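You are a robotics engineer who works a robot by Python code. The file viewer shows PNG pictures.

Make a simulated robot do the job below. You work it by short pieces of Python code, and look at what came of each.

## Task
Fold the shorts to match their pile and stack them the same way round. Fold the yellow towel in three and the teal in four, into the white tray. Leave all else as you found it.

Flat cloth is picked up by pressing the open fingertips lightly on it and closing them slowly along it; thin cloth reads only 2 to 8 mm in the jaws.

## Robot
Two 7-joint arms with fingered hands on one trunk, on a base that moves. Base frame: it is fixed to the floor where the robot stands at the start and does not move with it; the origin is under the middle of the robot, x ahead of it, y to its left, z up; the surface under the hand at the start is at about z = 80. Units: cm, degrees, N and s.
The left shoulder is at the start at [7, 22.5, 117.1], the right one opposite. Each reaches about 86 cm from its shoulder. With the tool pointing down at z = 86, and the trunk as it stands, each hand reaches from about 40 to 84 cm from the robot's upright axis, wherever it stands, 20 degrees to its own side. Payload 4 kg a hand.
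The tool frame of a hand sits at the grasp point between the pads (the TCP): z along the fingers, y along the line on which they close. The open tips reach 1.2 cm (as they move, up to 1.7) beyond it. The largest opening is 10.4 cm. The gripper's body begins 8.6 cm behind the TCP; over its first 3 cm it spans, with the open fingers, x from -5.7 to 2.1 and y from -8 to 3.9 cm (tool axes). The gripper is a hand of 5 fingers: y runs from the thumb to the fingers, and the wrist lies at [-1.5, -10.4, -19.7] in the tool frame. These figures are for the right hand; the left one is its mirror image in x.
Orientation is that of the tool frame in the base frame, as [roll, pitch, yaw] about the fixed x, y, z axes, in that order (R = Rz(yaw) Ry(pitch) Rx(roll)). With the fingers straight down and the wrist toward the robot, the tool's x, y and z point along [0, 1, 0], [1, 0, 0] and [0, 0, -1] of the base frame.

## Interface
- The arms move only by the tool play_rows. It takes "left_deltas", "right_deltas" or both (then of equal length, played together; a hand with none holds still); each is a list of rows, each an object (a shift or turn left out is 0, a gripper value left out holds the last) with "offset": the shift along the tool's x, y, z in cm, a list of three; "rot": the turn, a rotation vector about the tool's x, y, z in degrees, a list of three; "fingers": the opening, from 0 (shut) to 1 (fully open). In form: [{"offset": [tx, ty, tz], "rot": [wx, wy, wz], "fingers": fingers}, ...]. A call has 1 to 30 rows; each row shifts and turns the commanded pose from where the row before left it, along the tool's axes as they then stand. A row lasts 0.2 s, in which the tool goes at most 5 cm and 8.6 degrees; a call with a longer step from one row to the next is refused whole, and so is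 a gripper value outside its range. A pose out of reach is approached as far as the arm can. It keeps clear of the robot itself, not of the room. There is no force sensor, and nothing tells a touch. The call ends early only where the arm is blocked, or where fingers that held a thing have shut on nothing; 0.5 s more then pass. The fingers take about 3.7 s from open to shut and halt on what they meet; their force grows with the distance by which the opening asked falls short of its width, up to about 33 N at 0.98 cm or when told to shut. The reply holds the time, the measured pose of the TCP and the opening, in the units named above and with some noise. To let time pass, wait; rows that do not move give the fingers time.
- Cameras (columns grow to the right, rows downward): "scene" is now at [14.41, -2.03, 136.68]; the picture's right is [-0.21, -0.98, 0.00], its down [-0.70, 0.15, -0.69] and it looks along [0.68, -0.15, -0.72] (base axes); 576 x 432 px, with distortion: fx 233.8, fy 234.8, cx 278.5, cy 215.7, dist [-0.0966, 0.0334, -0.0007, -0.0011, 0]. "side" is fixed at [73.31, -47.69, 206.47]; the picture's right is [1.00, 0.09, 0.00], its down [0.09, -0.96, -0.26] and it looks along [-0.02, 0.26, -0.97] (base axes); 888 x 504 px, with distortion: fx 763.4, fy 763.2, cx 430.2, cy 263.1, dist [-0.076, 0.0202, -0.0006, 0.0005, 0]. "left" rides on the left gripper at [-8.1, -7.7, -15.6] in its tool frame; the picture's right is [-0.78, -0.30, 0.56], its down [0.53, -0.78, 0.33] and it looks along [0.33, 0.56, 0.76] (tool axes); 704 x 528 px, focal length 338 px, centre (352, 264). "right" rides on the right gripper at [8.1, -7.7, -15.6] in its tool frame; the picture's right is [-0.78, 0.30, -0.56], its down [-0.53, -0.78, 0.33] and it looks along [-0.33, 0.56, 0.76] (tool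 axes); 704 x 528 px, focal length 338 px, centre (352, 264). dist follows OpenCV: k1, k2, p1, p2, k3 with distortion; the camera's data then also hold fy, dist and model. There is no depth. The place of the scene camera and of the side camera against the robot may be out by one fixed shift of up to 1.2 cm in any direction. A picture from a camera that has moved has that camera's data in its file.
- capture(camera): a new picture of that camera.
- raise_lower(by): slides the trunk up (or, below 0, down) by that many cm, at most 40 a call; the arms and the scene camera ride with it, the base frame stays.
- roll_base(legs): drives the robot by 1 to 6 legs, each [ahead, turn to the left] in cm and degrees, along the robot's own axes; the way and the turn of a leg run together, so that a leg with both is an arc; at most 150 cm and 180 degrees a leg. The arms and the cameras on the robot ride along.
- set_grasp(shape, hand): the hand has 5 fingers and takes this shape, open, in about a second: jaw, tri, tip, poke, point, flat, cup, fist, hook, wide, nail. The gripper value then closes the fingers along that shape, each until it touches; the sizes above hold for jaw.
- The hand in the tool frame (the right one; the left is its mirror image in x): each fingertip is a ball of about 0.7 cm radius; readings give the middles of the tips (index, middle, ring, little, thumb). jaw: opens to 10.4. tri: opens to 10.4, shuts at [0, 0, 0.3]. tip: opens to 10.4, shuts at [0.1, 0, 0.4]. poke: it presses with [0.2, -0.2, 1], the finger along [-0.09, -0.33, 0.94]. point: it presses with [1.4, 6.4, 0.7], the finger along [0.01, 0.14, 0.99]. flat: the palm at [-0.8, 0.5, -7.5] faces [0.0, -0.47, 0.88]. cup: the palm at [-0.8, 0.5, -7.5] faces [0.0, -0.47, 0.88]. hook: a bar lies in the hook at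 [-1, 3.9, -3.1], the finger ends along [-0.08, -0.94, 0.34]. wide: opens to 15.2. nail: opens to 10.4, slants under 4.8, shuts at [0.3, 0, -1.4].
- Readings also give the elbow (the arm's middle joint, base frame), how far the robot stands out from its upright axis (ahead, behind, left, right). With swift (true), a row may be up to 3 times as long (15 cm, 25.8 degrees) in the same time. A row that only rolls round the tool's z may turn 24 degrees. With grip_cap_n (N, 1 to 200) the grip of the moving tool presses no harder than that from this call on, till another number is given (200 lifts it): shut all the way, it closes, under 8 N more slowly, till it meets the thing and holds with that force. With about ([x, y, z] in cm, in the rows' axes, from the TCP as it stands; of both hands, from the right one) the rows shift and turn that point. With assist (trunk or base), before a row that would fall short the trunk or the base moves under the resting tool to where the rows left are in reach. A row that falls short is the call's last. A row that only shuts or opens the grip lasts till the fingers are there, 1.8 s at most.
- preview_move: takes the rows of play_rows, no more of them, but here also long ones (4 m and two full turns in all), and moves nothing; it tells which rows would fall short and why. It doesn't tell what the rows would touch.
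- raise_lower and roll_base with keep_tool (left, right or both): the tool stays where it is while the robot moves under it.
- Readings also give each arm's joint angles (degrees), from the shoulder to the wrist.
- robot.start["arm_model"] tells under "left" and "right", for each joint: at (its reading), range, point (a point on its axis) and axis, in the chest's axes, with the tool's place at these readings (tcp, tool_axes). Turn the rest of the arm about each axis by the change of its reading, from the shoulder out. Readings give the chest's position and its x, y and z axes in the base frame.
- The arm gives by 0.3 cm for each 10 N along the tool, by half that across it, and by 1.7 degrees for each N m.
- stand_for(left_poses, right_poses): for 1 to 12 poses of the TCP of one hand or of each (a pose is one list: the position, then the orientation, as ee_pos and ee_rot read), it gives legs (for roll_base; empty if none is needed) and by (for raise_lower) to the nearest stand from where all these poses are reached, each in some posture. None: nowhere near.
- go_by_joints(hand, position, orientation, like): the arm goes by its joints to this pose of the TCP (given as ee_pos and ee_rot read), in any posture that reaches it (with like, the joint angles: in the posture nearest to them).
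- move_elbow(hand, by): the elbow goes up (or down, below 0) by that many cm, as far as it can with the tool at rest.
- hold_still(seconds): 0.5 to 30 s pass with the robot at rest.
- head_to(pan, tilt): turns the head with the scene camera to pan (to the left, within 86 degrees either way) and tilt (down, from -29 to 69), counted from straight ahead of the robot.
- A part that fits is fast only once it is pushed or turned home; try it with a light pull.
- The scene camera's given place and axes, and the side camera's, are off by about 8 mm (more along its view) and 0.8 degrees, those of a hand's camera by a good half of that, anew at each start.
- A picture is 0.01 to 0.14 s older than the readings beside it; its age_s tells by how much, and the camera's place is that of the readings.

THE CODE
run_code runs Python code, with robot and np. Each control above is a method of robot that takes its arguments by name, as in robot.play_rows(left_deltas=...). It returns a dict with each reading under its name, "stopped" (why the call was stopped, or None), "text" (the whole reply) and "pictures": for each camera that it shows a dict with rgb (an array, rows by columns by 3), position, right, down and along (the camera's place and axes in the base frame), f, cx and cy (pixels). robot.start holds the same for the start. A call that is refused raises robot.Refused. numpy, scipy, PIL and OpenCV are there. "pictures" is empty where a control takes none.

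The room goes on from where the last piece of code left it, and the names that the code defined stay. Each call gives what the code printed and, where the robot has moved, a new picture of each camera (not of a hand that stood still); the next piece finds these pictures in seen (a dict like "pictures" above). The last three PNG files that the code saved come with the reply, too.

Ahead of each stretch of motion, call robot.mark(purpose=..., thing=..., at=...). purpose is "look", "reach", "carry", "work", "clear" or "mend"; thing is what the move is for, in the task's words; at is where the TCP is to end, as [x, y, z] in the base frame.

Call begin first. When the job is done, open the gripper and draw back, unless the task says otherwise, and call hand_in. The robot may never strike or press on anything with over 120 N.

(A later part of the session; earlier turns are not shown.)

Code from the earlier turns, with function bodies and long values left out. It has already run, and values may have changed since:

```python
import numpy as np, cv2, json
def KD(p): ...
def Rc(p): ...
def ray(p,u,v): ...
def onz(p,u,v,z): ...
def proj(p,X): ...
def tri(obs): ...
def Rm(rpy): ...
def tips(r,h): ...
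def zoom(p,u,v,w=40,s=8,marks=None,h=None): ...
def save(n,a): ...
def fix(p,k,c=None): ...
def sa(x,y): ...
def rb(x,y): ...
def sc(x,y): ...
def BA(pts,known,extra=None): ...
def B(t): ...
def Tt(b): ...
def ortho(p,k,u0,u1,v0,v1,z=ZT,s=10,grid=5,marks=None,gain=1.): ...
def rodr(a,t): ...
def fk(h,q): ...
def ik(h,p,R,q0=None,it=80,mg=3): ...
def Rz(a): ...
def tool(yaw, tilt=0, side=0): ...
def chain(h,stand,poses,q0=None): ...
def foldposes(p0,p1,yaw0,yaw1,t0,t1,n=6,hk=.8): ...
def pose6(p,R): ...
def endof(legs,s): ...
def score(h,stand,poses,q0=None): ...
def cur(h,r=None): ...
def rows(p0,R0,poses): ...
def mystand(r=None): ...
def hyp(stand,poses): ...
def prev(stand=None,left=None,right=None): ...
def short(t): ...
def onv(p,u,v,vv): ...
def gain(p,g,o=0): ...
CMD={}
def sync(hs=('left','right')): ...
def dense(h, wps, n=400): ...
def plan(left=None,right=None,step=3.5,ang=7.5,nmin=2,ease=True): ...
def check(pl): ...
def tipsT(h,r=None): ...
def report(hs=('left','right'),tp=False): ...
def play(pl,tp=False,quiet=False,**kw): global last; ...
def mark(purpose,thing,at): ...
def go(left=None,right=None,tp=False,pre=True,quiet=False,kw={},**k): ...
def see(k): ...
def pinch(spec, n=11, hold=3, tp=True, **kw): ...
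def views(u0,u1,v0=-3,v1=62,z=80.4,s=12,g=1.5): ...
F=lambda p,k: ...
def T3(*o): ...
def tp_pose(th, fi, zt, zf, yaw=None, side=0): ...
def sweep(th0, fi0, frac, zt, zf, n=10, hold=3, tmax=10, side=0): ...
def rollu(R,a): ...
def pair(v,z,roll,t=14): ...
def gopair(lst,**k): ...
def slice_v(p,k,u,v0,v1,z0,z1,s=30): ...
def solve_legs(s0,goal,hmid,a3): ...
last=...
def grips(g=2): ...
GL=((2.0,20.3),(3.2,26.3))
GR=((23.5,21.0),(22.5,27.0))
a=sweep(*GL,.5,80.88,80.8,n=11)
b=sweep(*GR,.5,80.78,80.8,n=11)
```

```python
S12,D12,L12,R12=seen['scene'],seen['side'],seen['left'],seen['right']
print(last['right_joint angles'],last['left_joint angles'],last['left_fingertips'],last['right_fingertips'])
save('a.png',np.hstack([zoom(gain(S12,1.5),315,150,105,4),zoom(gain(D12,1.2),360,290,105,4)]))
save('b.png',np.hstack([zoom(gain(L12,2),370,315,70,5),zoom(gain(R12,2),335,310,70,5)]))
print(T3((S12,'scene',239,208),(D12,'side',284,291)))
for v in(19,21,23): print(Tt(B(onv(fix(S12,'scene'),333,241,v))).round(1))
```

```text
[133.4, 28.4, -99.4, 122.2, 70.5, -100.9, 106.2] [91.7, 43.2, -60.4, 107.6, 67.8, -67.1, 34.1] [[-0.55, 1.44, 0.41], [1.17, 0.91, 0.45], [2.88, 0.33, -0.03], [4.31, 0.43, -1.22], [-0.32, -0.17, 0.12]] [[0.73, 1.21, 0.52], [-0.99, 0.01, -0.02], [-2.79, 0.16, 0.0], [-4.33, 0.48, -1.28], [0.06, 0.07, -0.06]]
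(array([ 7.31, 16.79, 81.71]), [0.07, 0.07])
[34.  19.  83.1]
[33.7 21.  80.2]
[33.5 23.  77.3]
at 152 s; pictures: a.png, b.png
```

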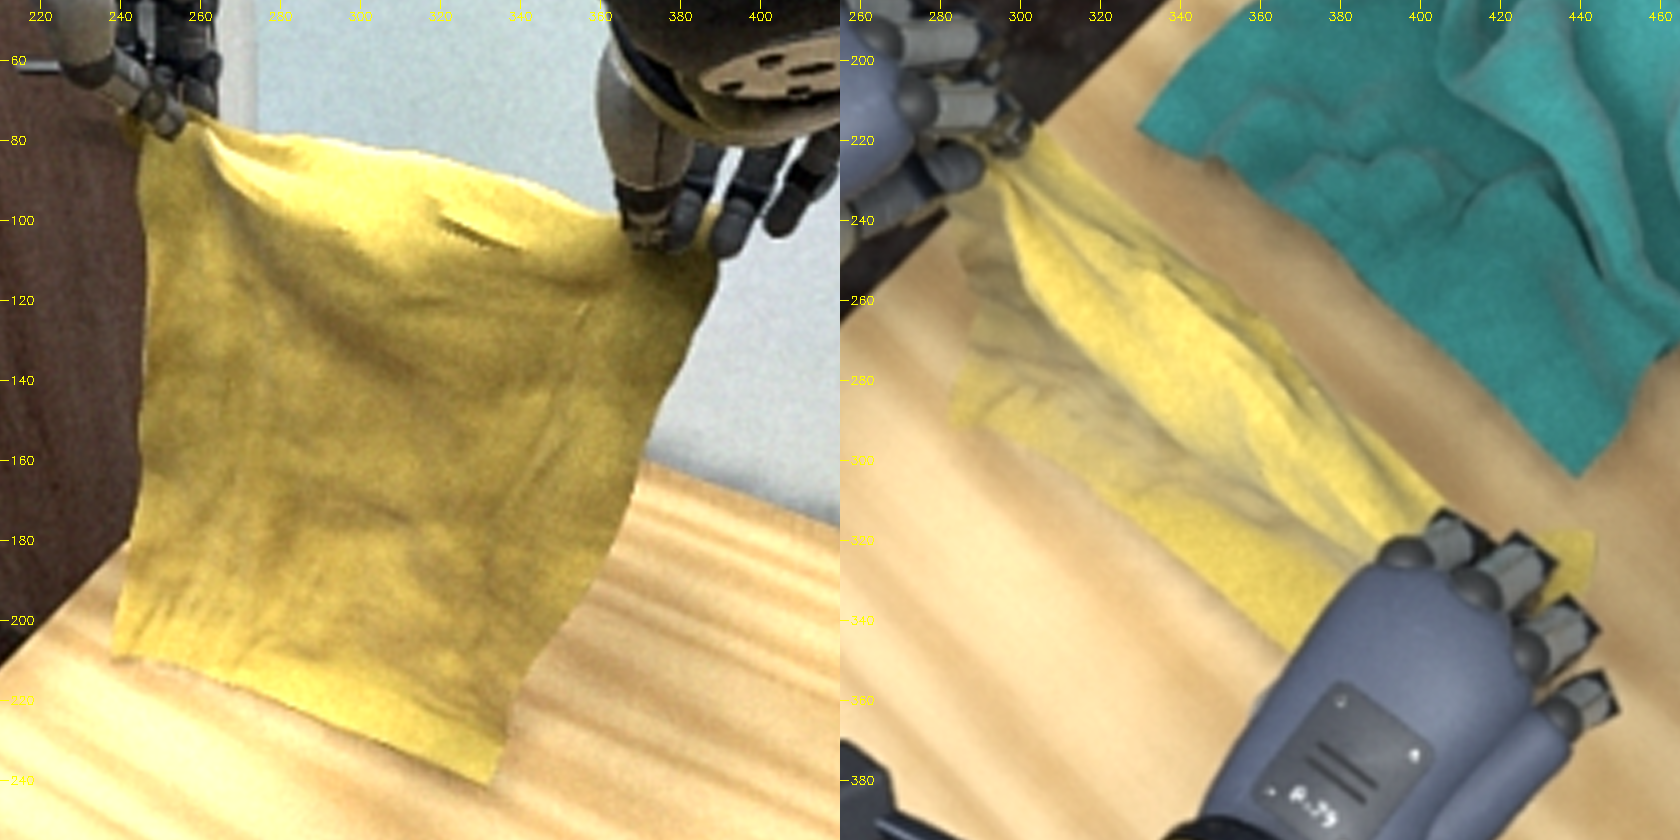

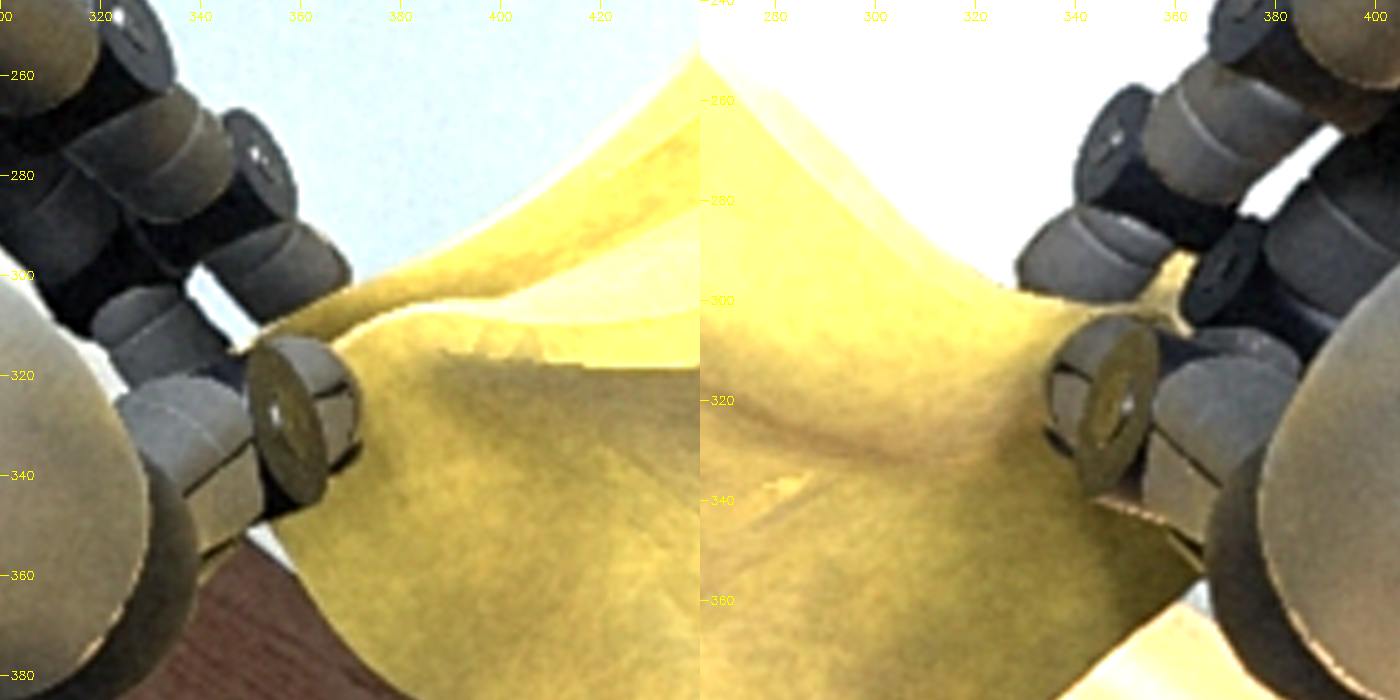

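```python
YL,YR=45.7,67.2
def ypair(v,z,t,yaw=6): return ([YL,v,z],tool(90-yaw,t,0)),([YR,v,z],tool(90+yaw,t,0))
def ylist(lst):
    ps=[ypair(*a) for a in lst];return [p[0] for p in ps],[p[1] for p in ps]
mark('carry','yellow towel',[56,48,117])
go(left=[([12,22,118],tool(84,27,0))],right=[([33.5,22,118],tool(96,27,0))],step=2,quiet=True)
last=robot.roll_base(legs=[[0,float(88-mystand()[2])]]);print(last['stopped'],np.round(mystand(),1));sync();report()
print(check(plan(*ylist([(50,117,32),(50,112.5,32),(40,110,30),(28,98,28),(17,85,25),(26,91,12),(33,83,0)]))))
```

```text
None [ 44.6 -26.6  88.4 111.8]
left at [ 38.12  31.52 117.96] err [0. 0. 0.] rot err [0. 0. 0.] open 0.12 elbow [  2.   7. 114.]
right at [ 57.24  21.49 117.95] err [0. 0. 0.] rot err [0. 0. 0.] open 0.12 elbow [ 83.   0. 133.]
every row is in reach
at 158 s; pictures: scene, right, left, side
```

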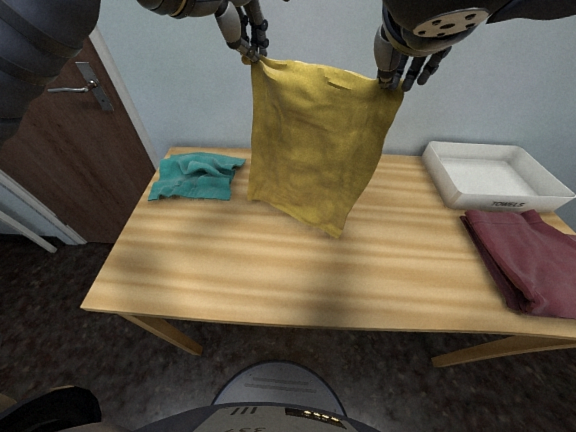

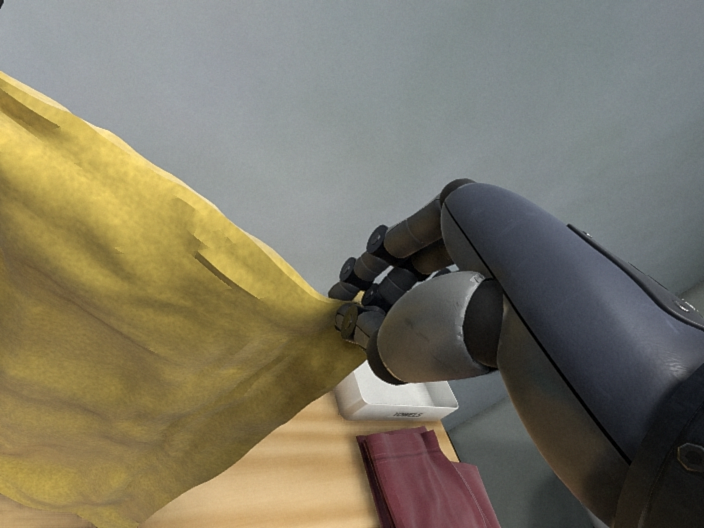

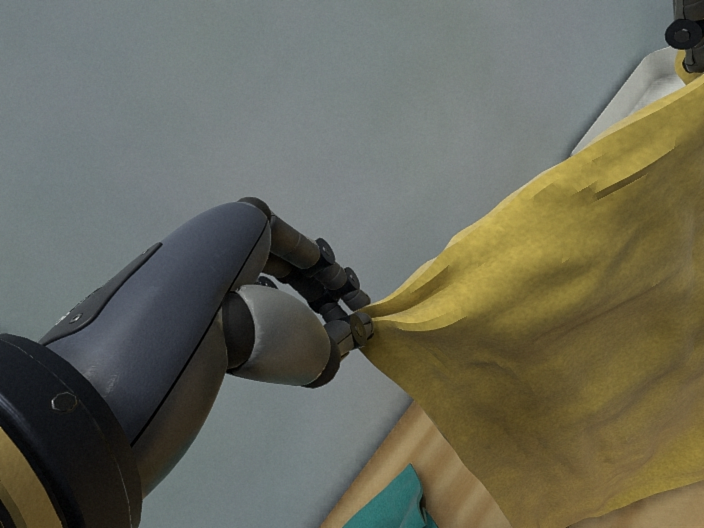

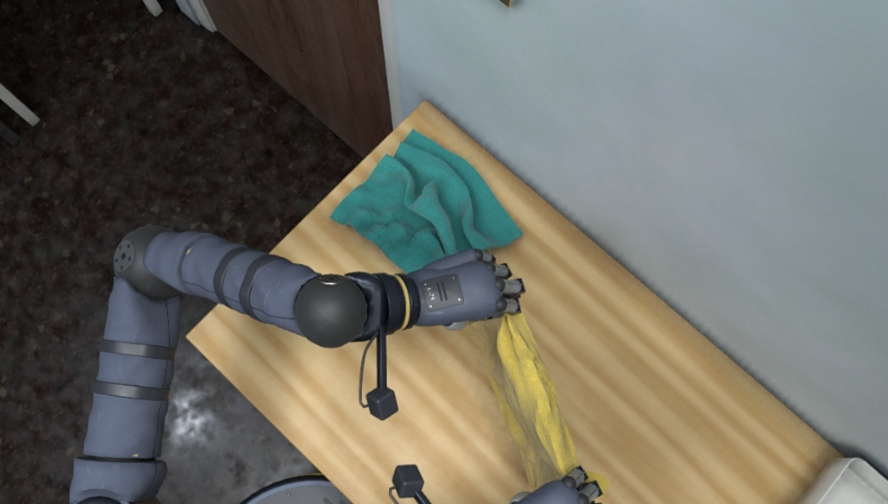

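```python
mark('work','yellow towel',[56,36,108])
go(*ylist([(44,118,30),(52,116.5,32),(50.5,113.6,32),(43,112,31),(35,107,30)]),step=2.8)
```

```text
left at [ 45.7   34.91 106.98] err [ 0.   -0.09 -0.02] rot err [ 0.2 -0.3 -0.3] open 0.12 elbow [ 12.  12. 111.]
right at [ 67.19  34.97 106.97] err [-0.01 -0.03 -0.03] rot err [ 0.2 -0.2 -0.1] open 0.12 elbow [ 95.  -3. 119.]
at 165 s; pictures: scene, right, left, side
```

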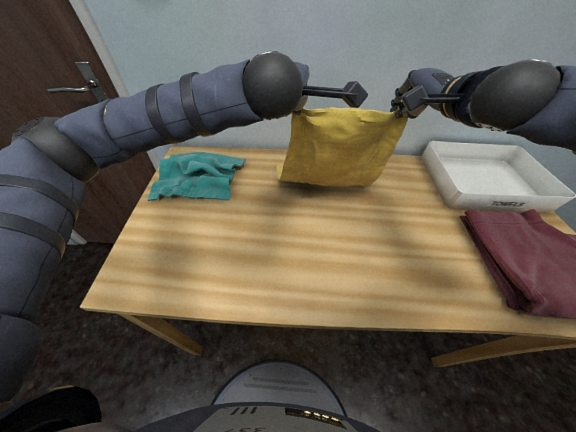

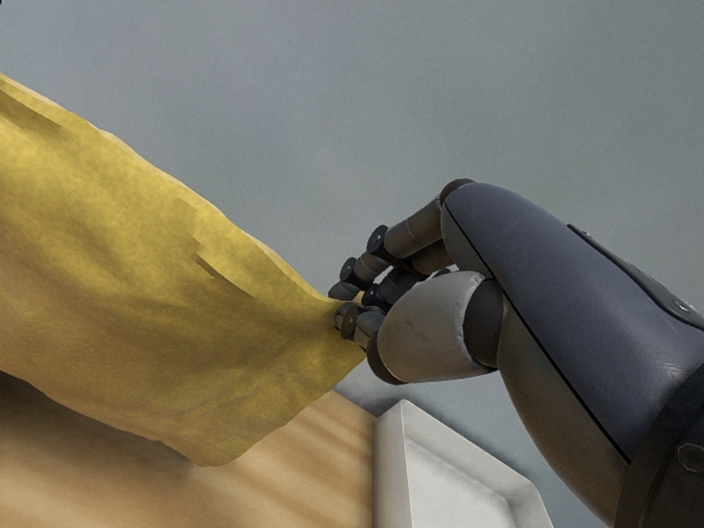

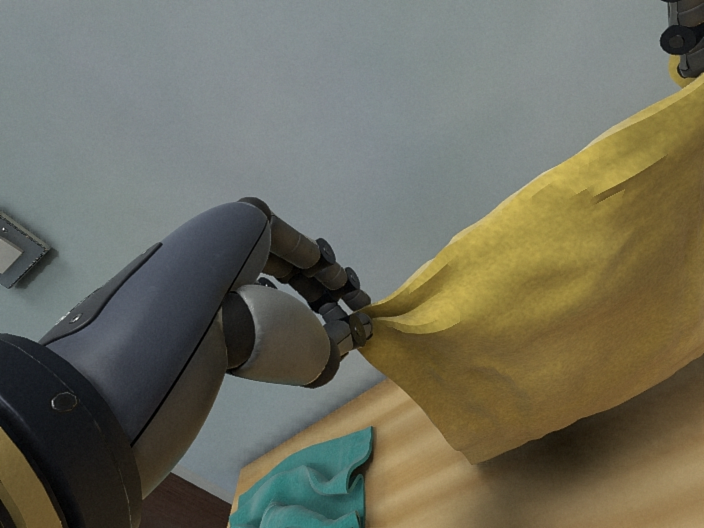

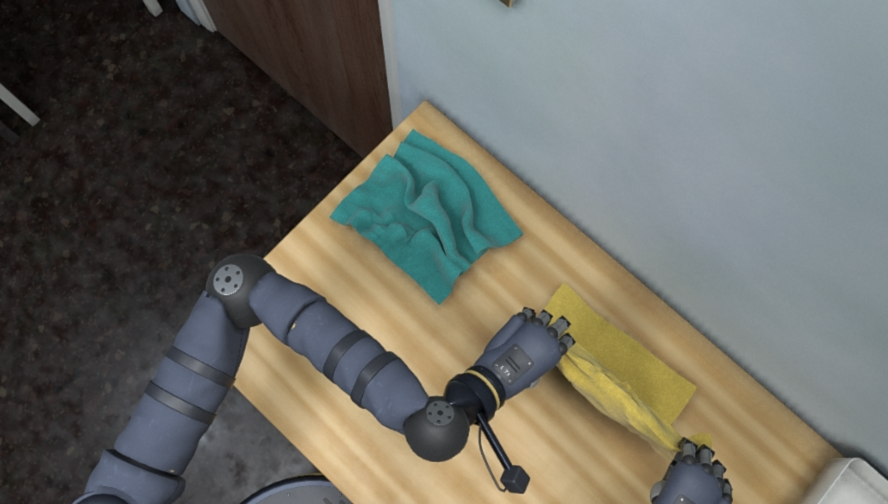

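```python
mark('work','yellow towel',[56,18.5,85])
go(*ylist([(27.5,97.5,28),(21.5,89.5,25),(18.3,85,22)]),step=2.5)
views(34,80,8,58,80.4,16,1.3)
```

```text
left at [45.64 18.2  85.  ] err [-0.06 -0.1   0.  ] rot err [ 0.1 -0.2 -0. ] open 0.12 elbow [12. 10. 99.]
right at [67.12 18.22 84.99] err [-0.08 -0.08 -0.01] rot err [ 0.1  0.  -0. ] open 0.12 elbow [ 98.  -8. 110.]
at 169 s; pictures: scene, right, left, side, a.png
```

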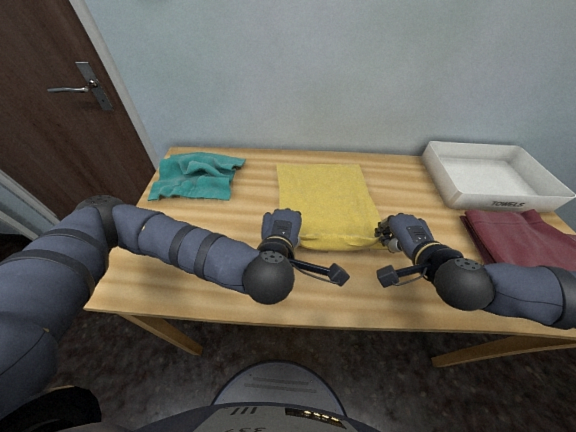

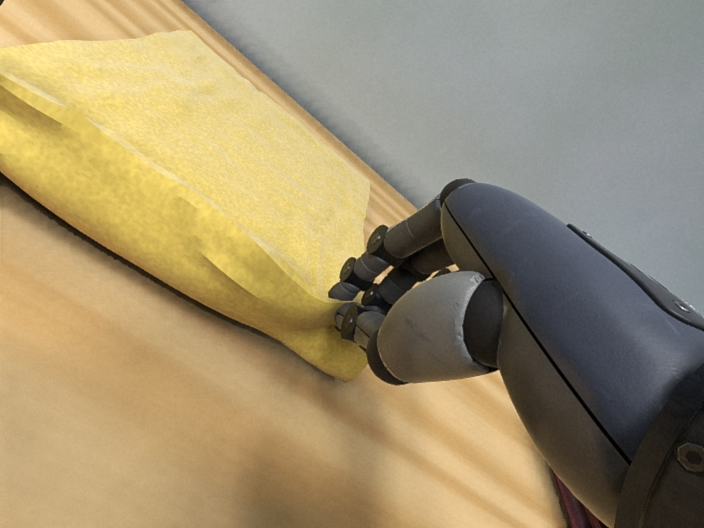

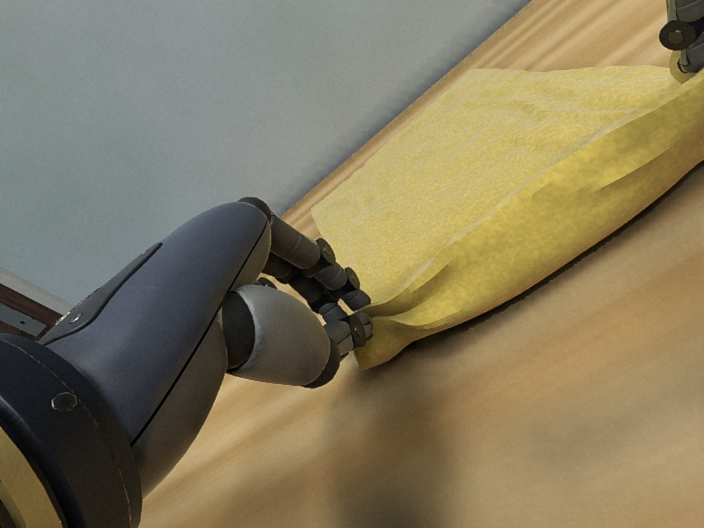

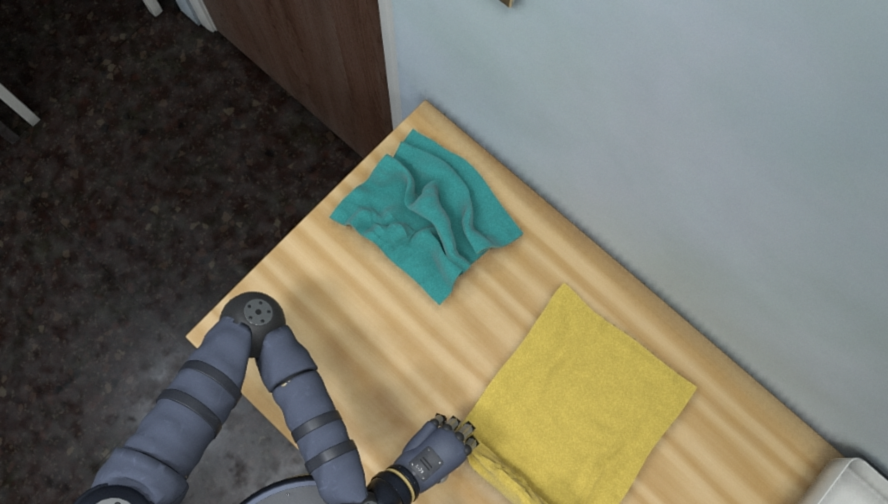

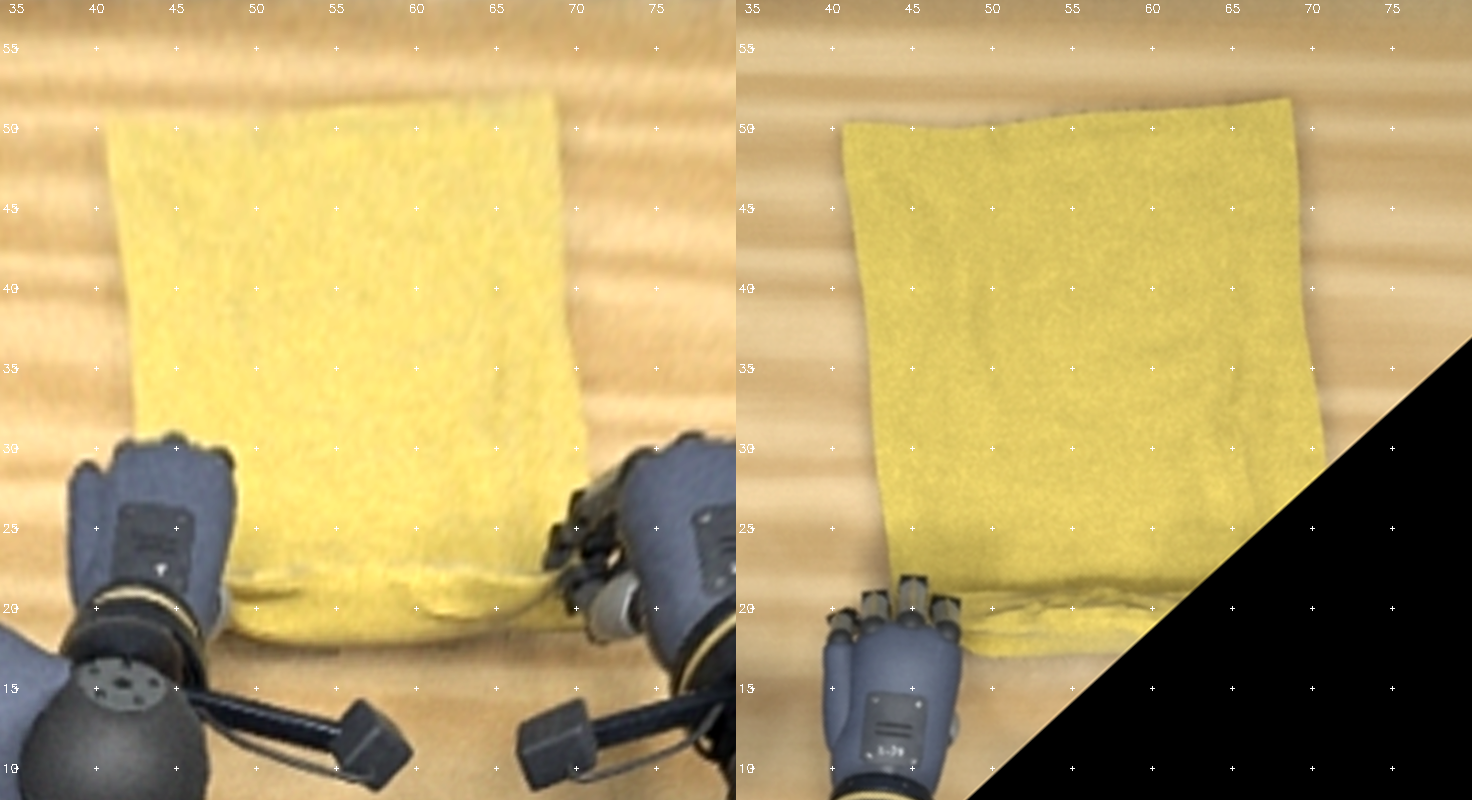

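```python
def yp(ul,vl,dv,z,t,rot=0,sep=21.5): return ([ul,vl,z],tool(84+rot,t,0)),([ul+np.sqrt(sep**2-dv**2),vl+dv,z],tool(96+rot,t,0))
def ygo(lst,**k):
    ps=[yp(*a) for a in lst];return go(left=[p[0] for p in ps],right=[p[1] for p in ps],**k)
mark('work','yellow towel',[55,32.5,83])
ygo([(45.4,22,.5,89,17,1),(44.9,27,1,88.5,10,2),(44.5,30.5,1.2,85,4,3),(44.4,31.6,1.2,83.2,2,3)],step=2.2)
views(34,80,14,58,80.8,16,1.3)
```

```text
left at [44.38 31.55 83.23] err [-0.02 -0.05  0.03] rot err [ 0.   0.1 -0.2] open 0.1 elbow [ 13.  11. 102.]
right at [65.84 32.76 83.23] err [-0.02 -0.04  0.03] rot err [-0.   0.2 -0.1] open 0.12 elbow [ 91.   3. 114.]
at 171 s; pictures: scene, right, left, side, a.png
```

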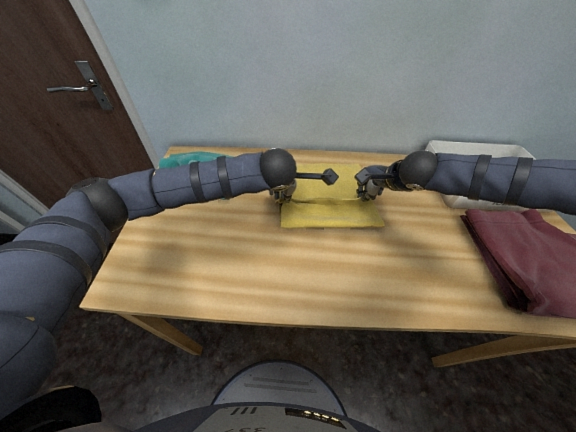

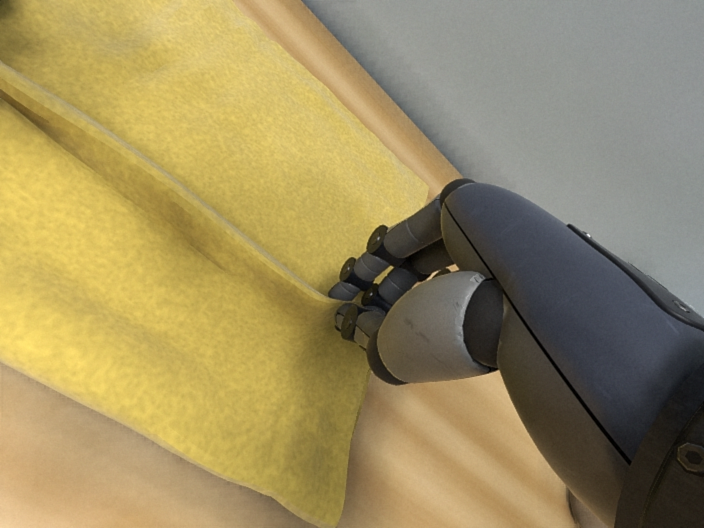

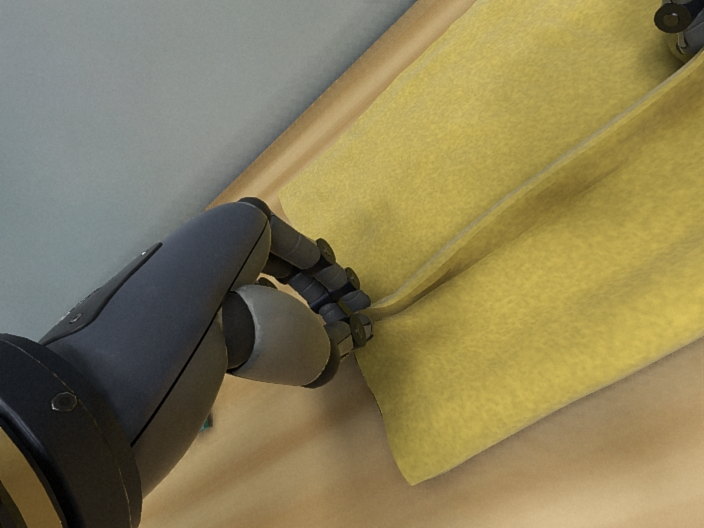

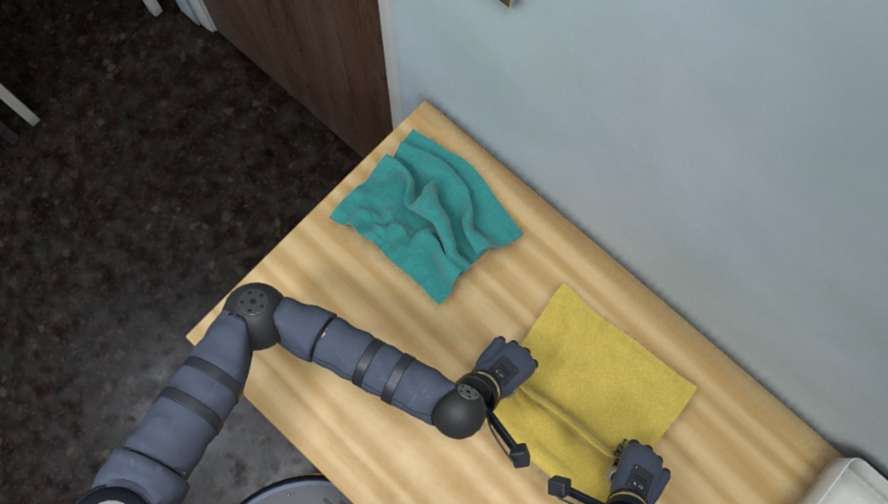

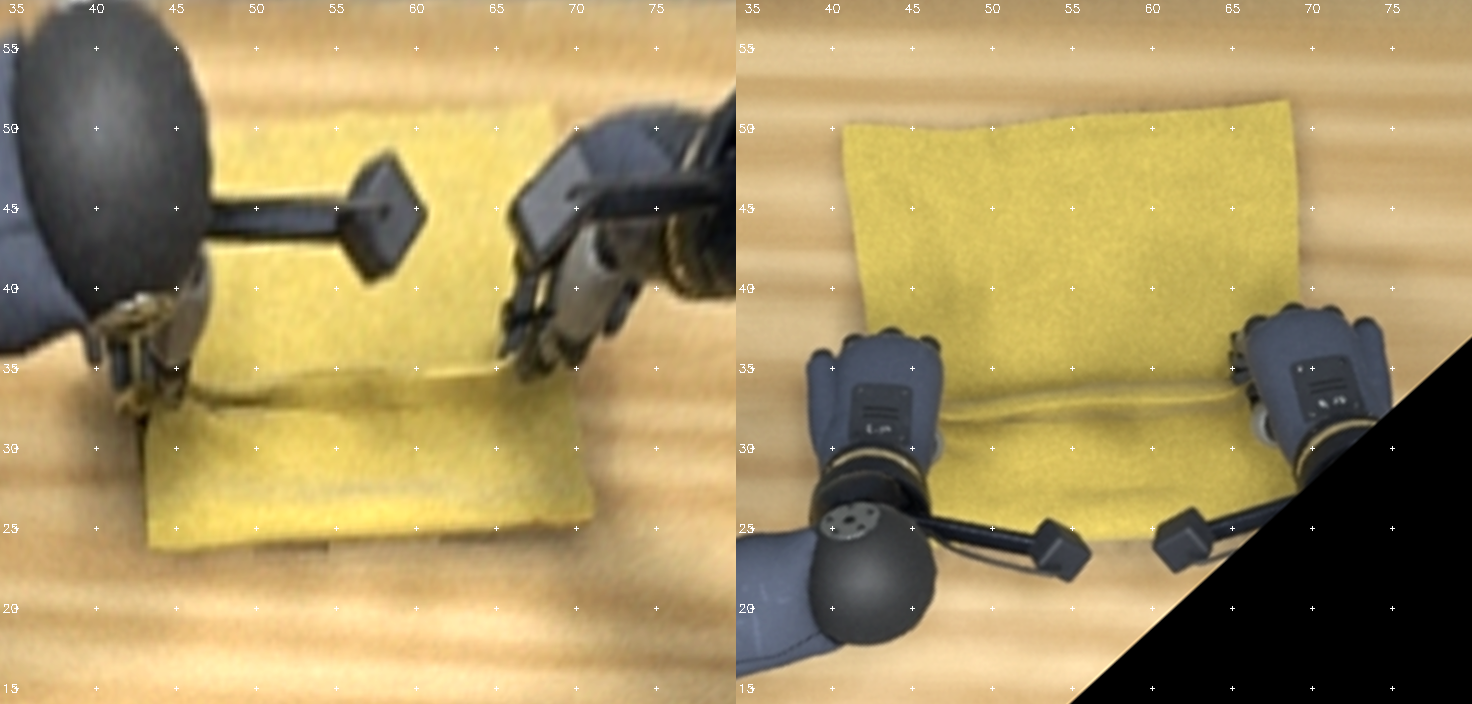

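```python
mark('work','yellow towel',[55,31.5,82.3])
ygo([(44.4,32.3,1.2,83.8,4,3),(44.4,32.1,1.2,83.1,5,3),(44.4,31.0,1.2,82.3,6,3)],step=.7,quiet=True)
mark('clear','yellow towel',[55,40,88])
a=yp(44.4,31.3,1.2,82.6,3,3);b=yp(44.2,33,1.2,85.5,0,3);c=yp(43.6,41,1.3,88,0,2,22.5)
go(left=[(*a[0],.25),(*b[0],.4),(*c[0],.44)],right=[(*a[1],.25),(*b[1],.4),(*c[1],.44)],step=2.5)
views(34,80,14,58,80.8,16,1.3)
```

```text
left at [43.54 41.   88.04] err [-0.06 -0.    0.04] rot err [-0.  -0.1  0.2] open 4.51 elbow [ 16.  13. 105.]
right at [66.01 42.25 87.96] err [-0.05 -0.05 -0.04] rot err [-0.2 -0.2 -0.1] open 4.34 elbow [ 85.   7. 115.]
at 176 s; pictures: scene, right, left, side, a.png
```

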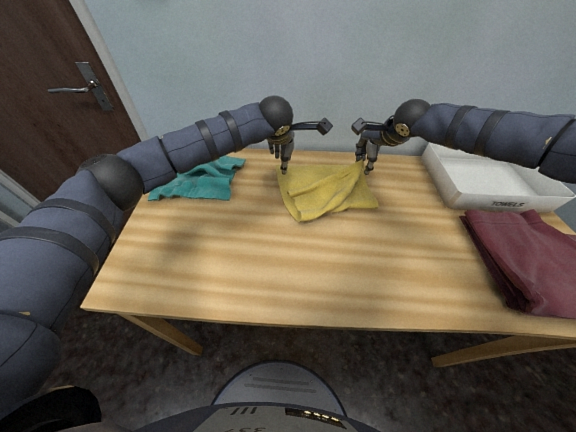

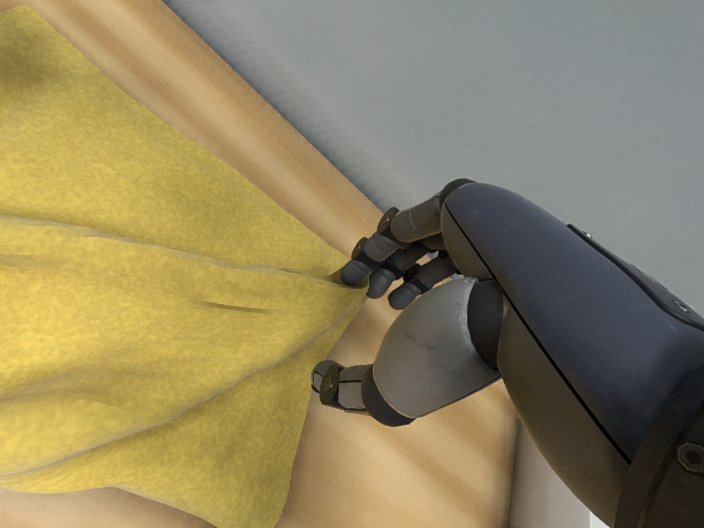

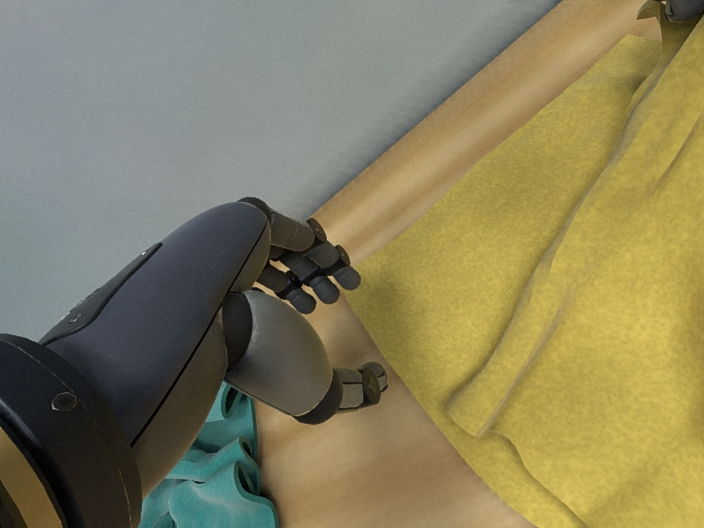

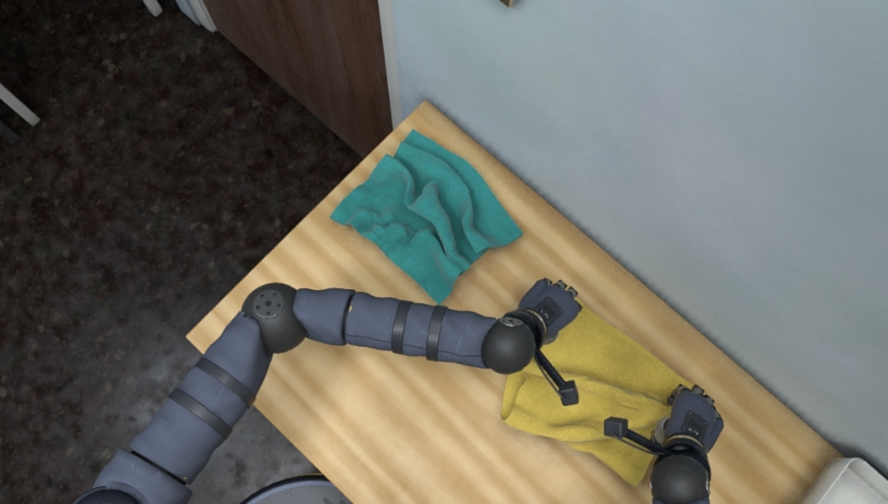

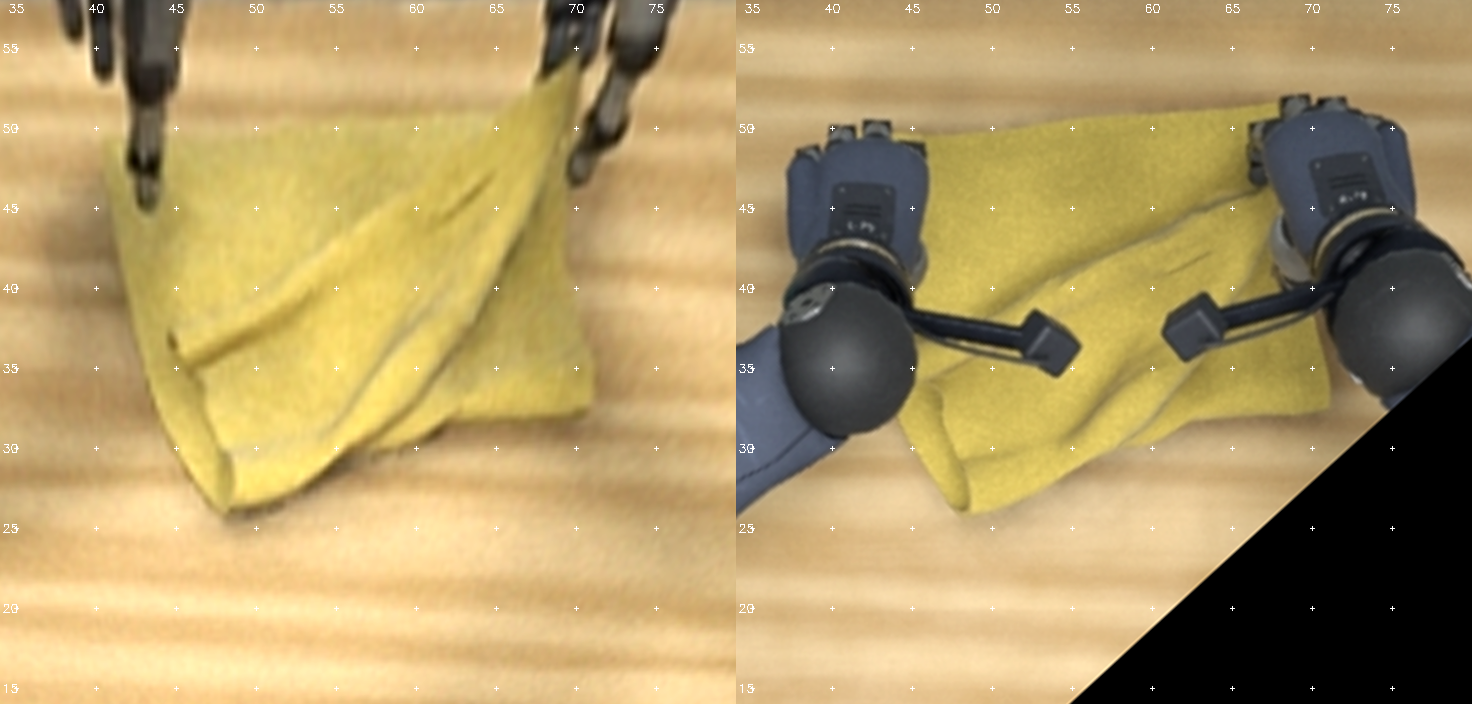

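```python
L13,R13,S13,D13=see('left'),see('right'),see('scene'),see('side')
report(tp=True)
save('a.png',np.hstack([zoom(gain(R13,1.7),350,285,70,5),zoom(gain(L13,1.7),660,40,50,7)]))
save('b.png',np.hstack([zoom(gain(L13,1.3),490,420,100,4),zoom(gain(S13,1.4),330,185,66,6)[:, :][:792].repeat(1,0)[:792] if False else cv2.resize(zoom(gain(S13,1.4),330,185,66,6),(800,800))]))
print(T3((L13,'left',477,436),(S13,'scene',287,194)),T3((L13,'left',447,412),(S13,'scene',285,189)))
```

```text
left at [43.54 41.   88.04] err [-0.06 -0.    0.04] rot err [-0.  -0.1  0.2] open 4.51 elbow [ 16.  13. 105.]
   tips [[44.37, 43.95, 87.66], [42.68, 43.93, 87.6], [40.87, 44.17, 88.04], [39.51, 44.41, 89.18], [43.38, 38.02, 87.71]] 
   tool [[-0.63, 3.0, 0.38], [1.06, 2.87, 0.44], [2.88, 2.99, -0.01], [4.25, 3.13, -1.15], [-0.04, -2.98, 0.33]]
right at [66.01 42.25 87.96] err [-0.05 -0.05 -0.04] rot err [-0.2 -0.2 -0.1] open 4.34 elbow [ 85.   7. 115.]
   tips [[65.1, 44.95, 87.57], [66.71, 45.3, 87.49], [68.38, 45.58, 87.9], [69.87, 46.0, 89.14], [66.46, 39.22, 87.68]] 
   tool [[0.53, 2.8, 0.38], [-1.11, 2.93, 0.46], [-2.8, 2.98, 0.06], [-4.34, 3.19, -1.18], [-0.03, -3.06, 0.29]]
(array([45.02, 34.01, 82.61]), [0.44, 0.44]) (array([44.28, 35.7 , 82.91]), [0.35, 0.35])
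at 176 s; pictures: a.png, b.png
```

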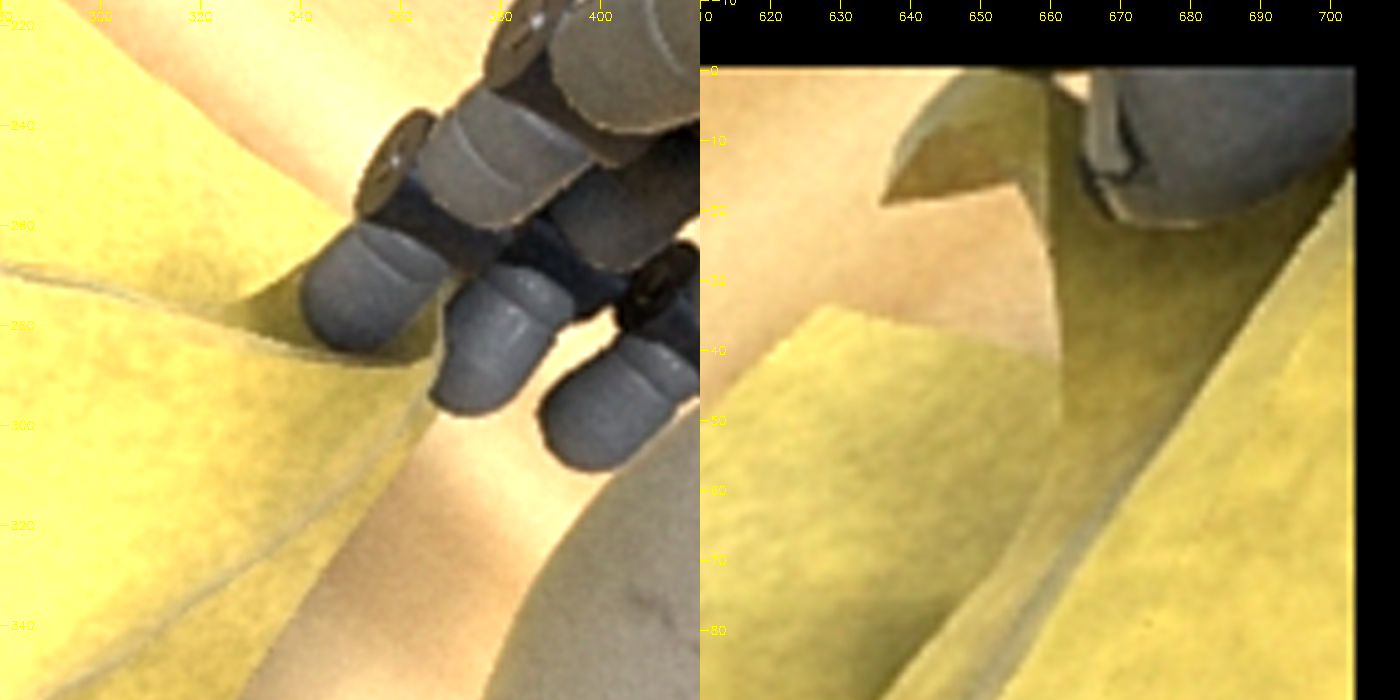

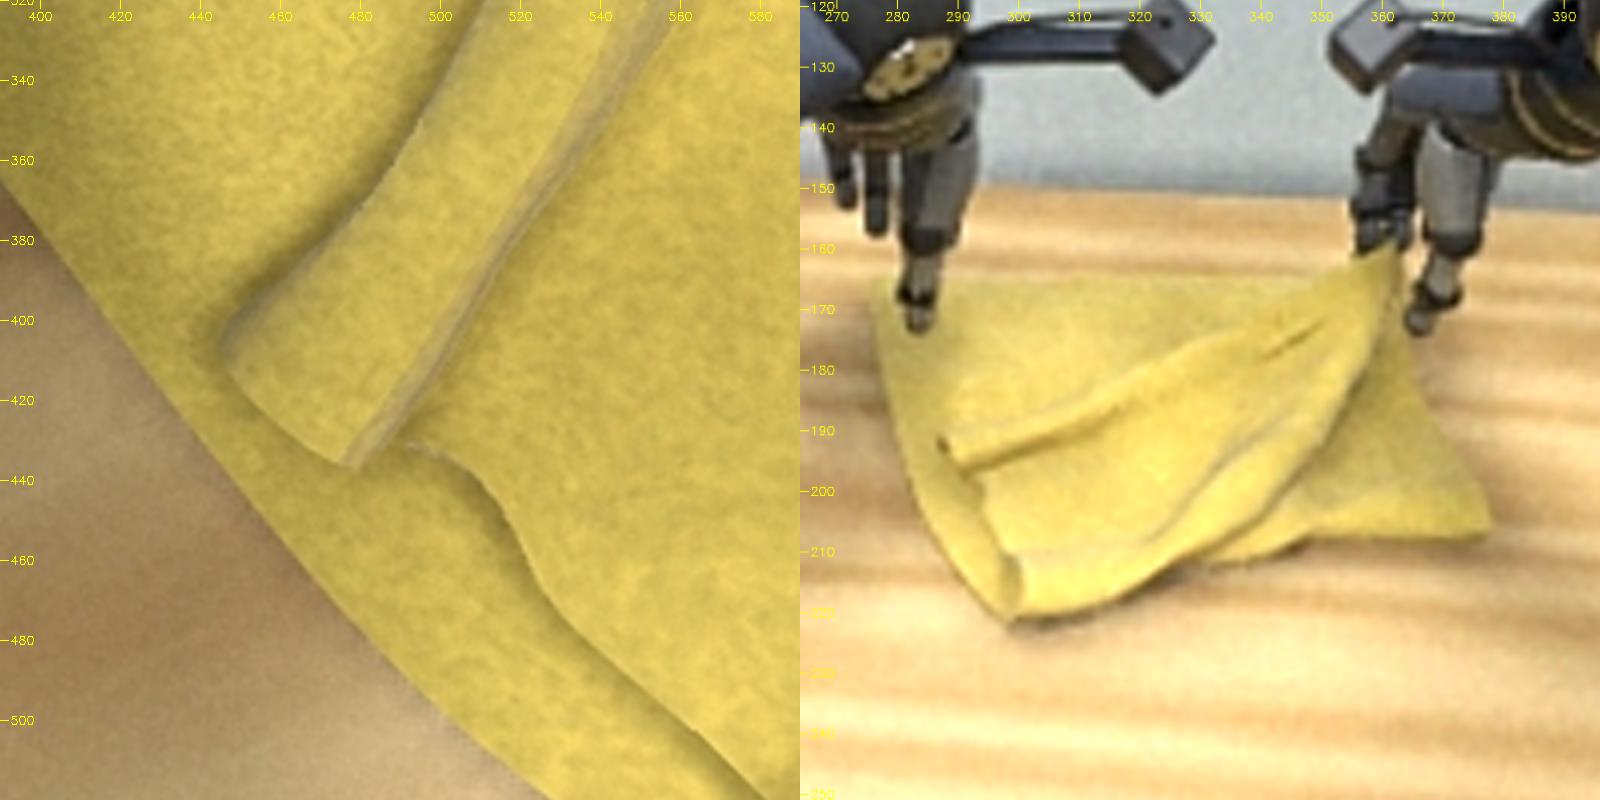

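```python
GL=((47.1,33.2),(47.0,39.2))
mark('mend','yellow towel',[47,36.2,82.1])
pr,Rr0=CMD['right'];fR=np.array([65.9,45.1,87.5])
Rn=tool(104,0,0);pn=fR+[.4,-.8,0]-Rn@np.array([-.29,2.87,.42])
go(left=[tp_pose(*GL,85,85),tp_pose(*GL,81.85,81.7)],right=[((pr+pn)/2,tool(101,0,0)),(pn,Rn)],step=2,tp=True)
save('b.png',zoom(gain(see('left'),1.4),360,315,90,5))
play({'left':sweep(*GL,.5,81.85,81.7,n=9)},True,grip_cap_n=10)
save('a.png',zoom(gain(see('left'),1.4),360,315,90,5))
```

```text
left at [47.02 36.16 82.11] err [-0.03 -0.05 -0.03] rot err [ 0.2 -0.1 -0. ] open 4.51 elbow [ 18.  12. 102.]
   tips [[47.6, 39.16, 81.71], [45.91, 39.01, 81.65], [44.09, 39.1, 82.09], [42.72, 39.22, 83.23], [47.11, 33.18, 81.8]] 
   tool [[-0.63, 3.0, 0.38], [1.06, 2.87, 0.44], [2.88, 2.99, -0.01], [4.25, 3.13, -1.15], [-0.04, -2.98, 0.33]]
right at [66.69 41.42 87.96] err [-0.02 -0.03  0.04] rot err [-0.  -0.   0.2] open 4.39 elbow [ 87.   6. 115.]
   tips [[65.37, 44.29, 87.52], [67.04, 44.52, 87.6], [68.68, 44.99, 87.9], [70.12, 45.57, 89.14], [67.47, 38.46, 87.67]] 
   tool [[0.58, 3.11, 0.44], [-1.1, 2.92, 0.36], [-2.8, 2.98, 0.06], [-4.34, 3.19, -1.18], [-0.03, -3.06, 0.29]]
left at [47.07 36.14 82.19] err [ 0.02 -0.07  0.05] rot err [-0.  -0.3 -0. ] open 0.0 elbow [ 18.  12. 102.]
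   tips [[47.69, 36.7, 81.71], [45.93, 36.72, 81.54], [44.29, 36.19, 81.98], [42.84, 36.21, 83.38], [47.13, 34.9, 81.86]] 
   tool [[-0.63, 0.57, 0.46], [1.13, 0.62, 0.62], [2.78, 0.1, 0.19], [4.22, 0.09, -1.22], [-0.04, -1.23, 0.38]]
at 182 s; pictures: scene, right, left, side, b.png, a.png
```

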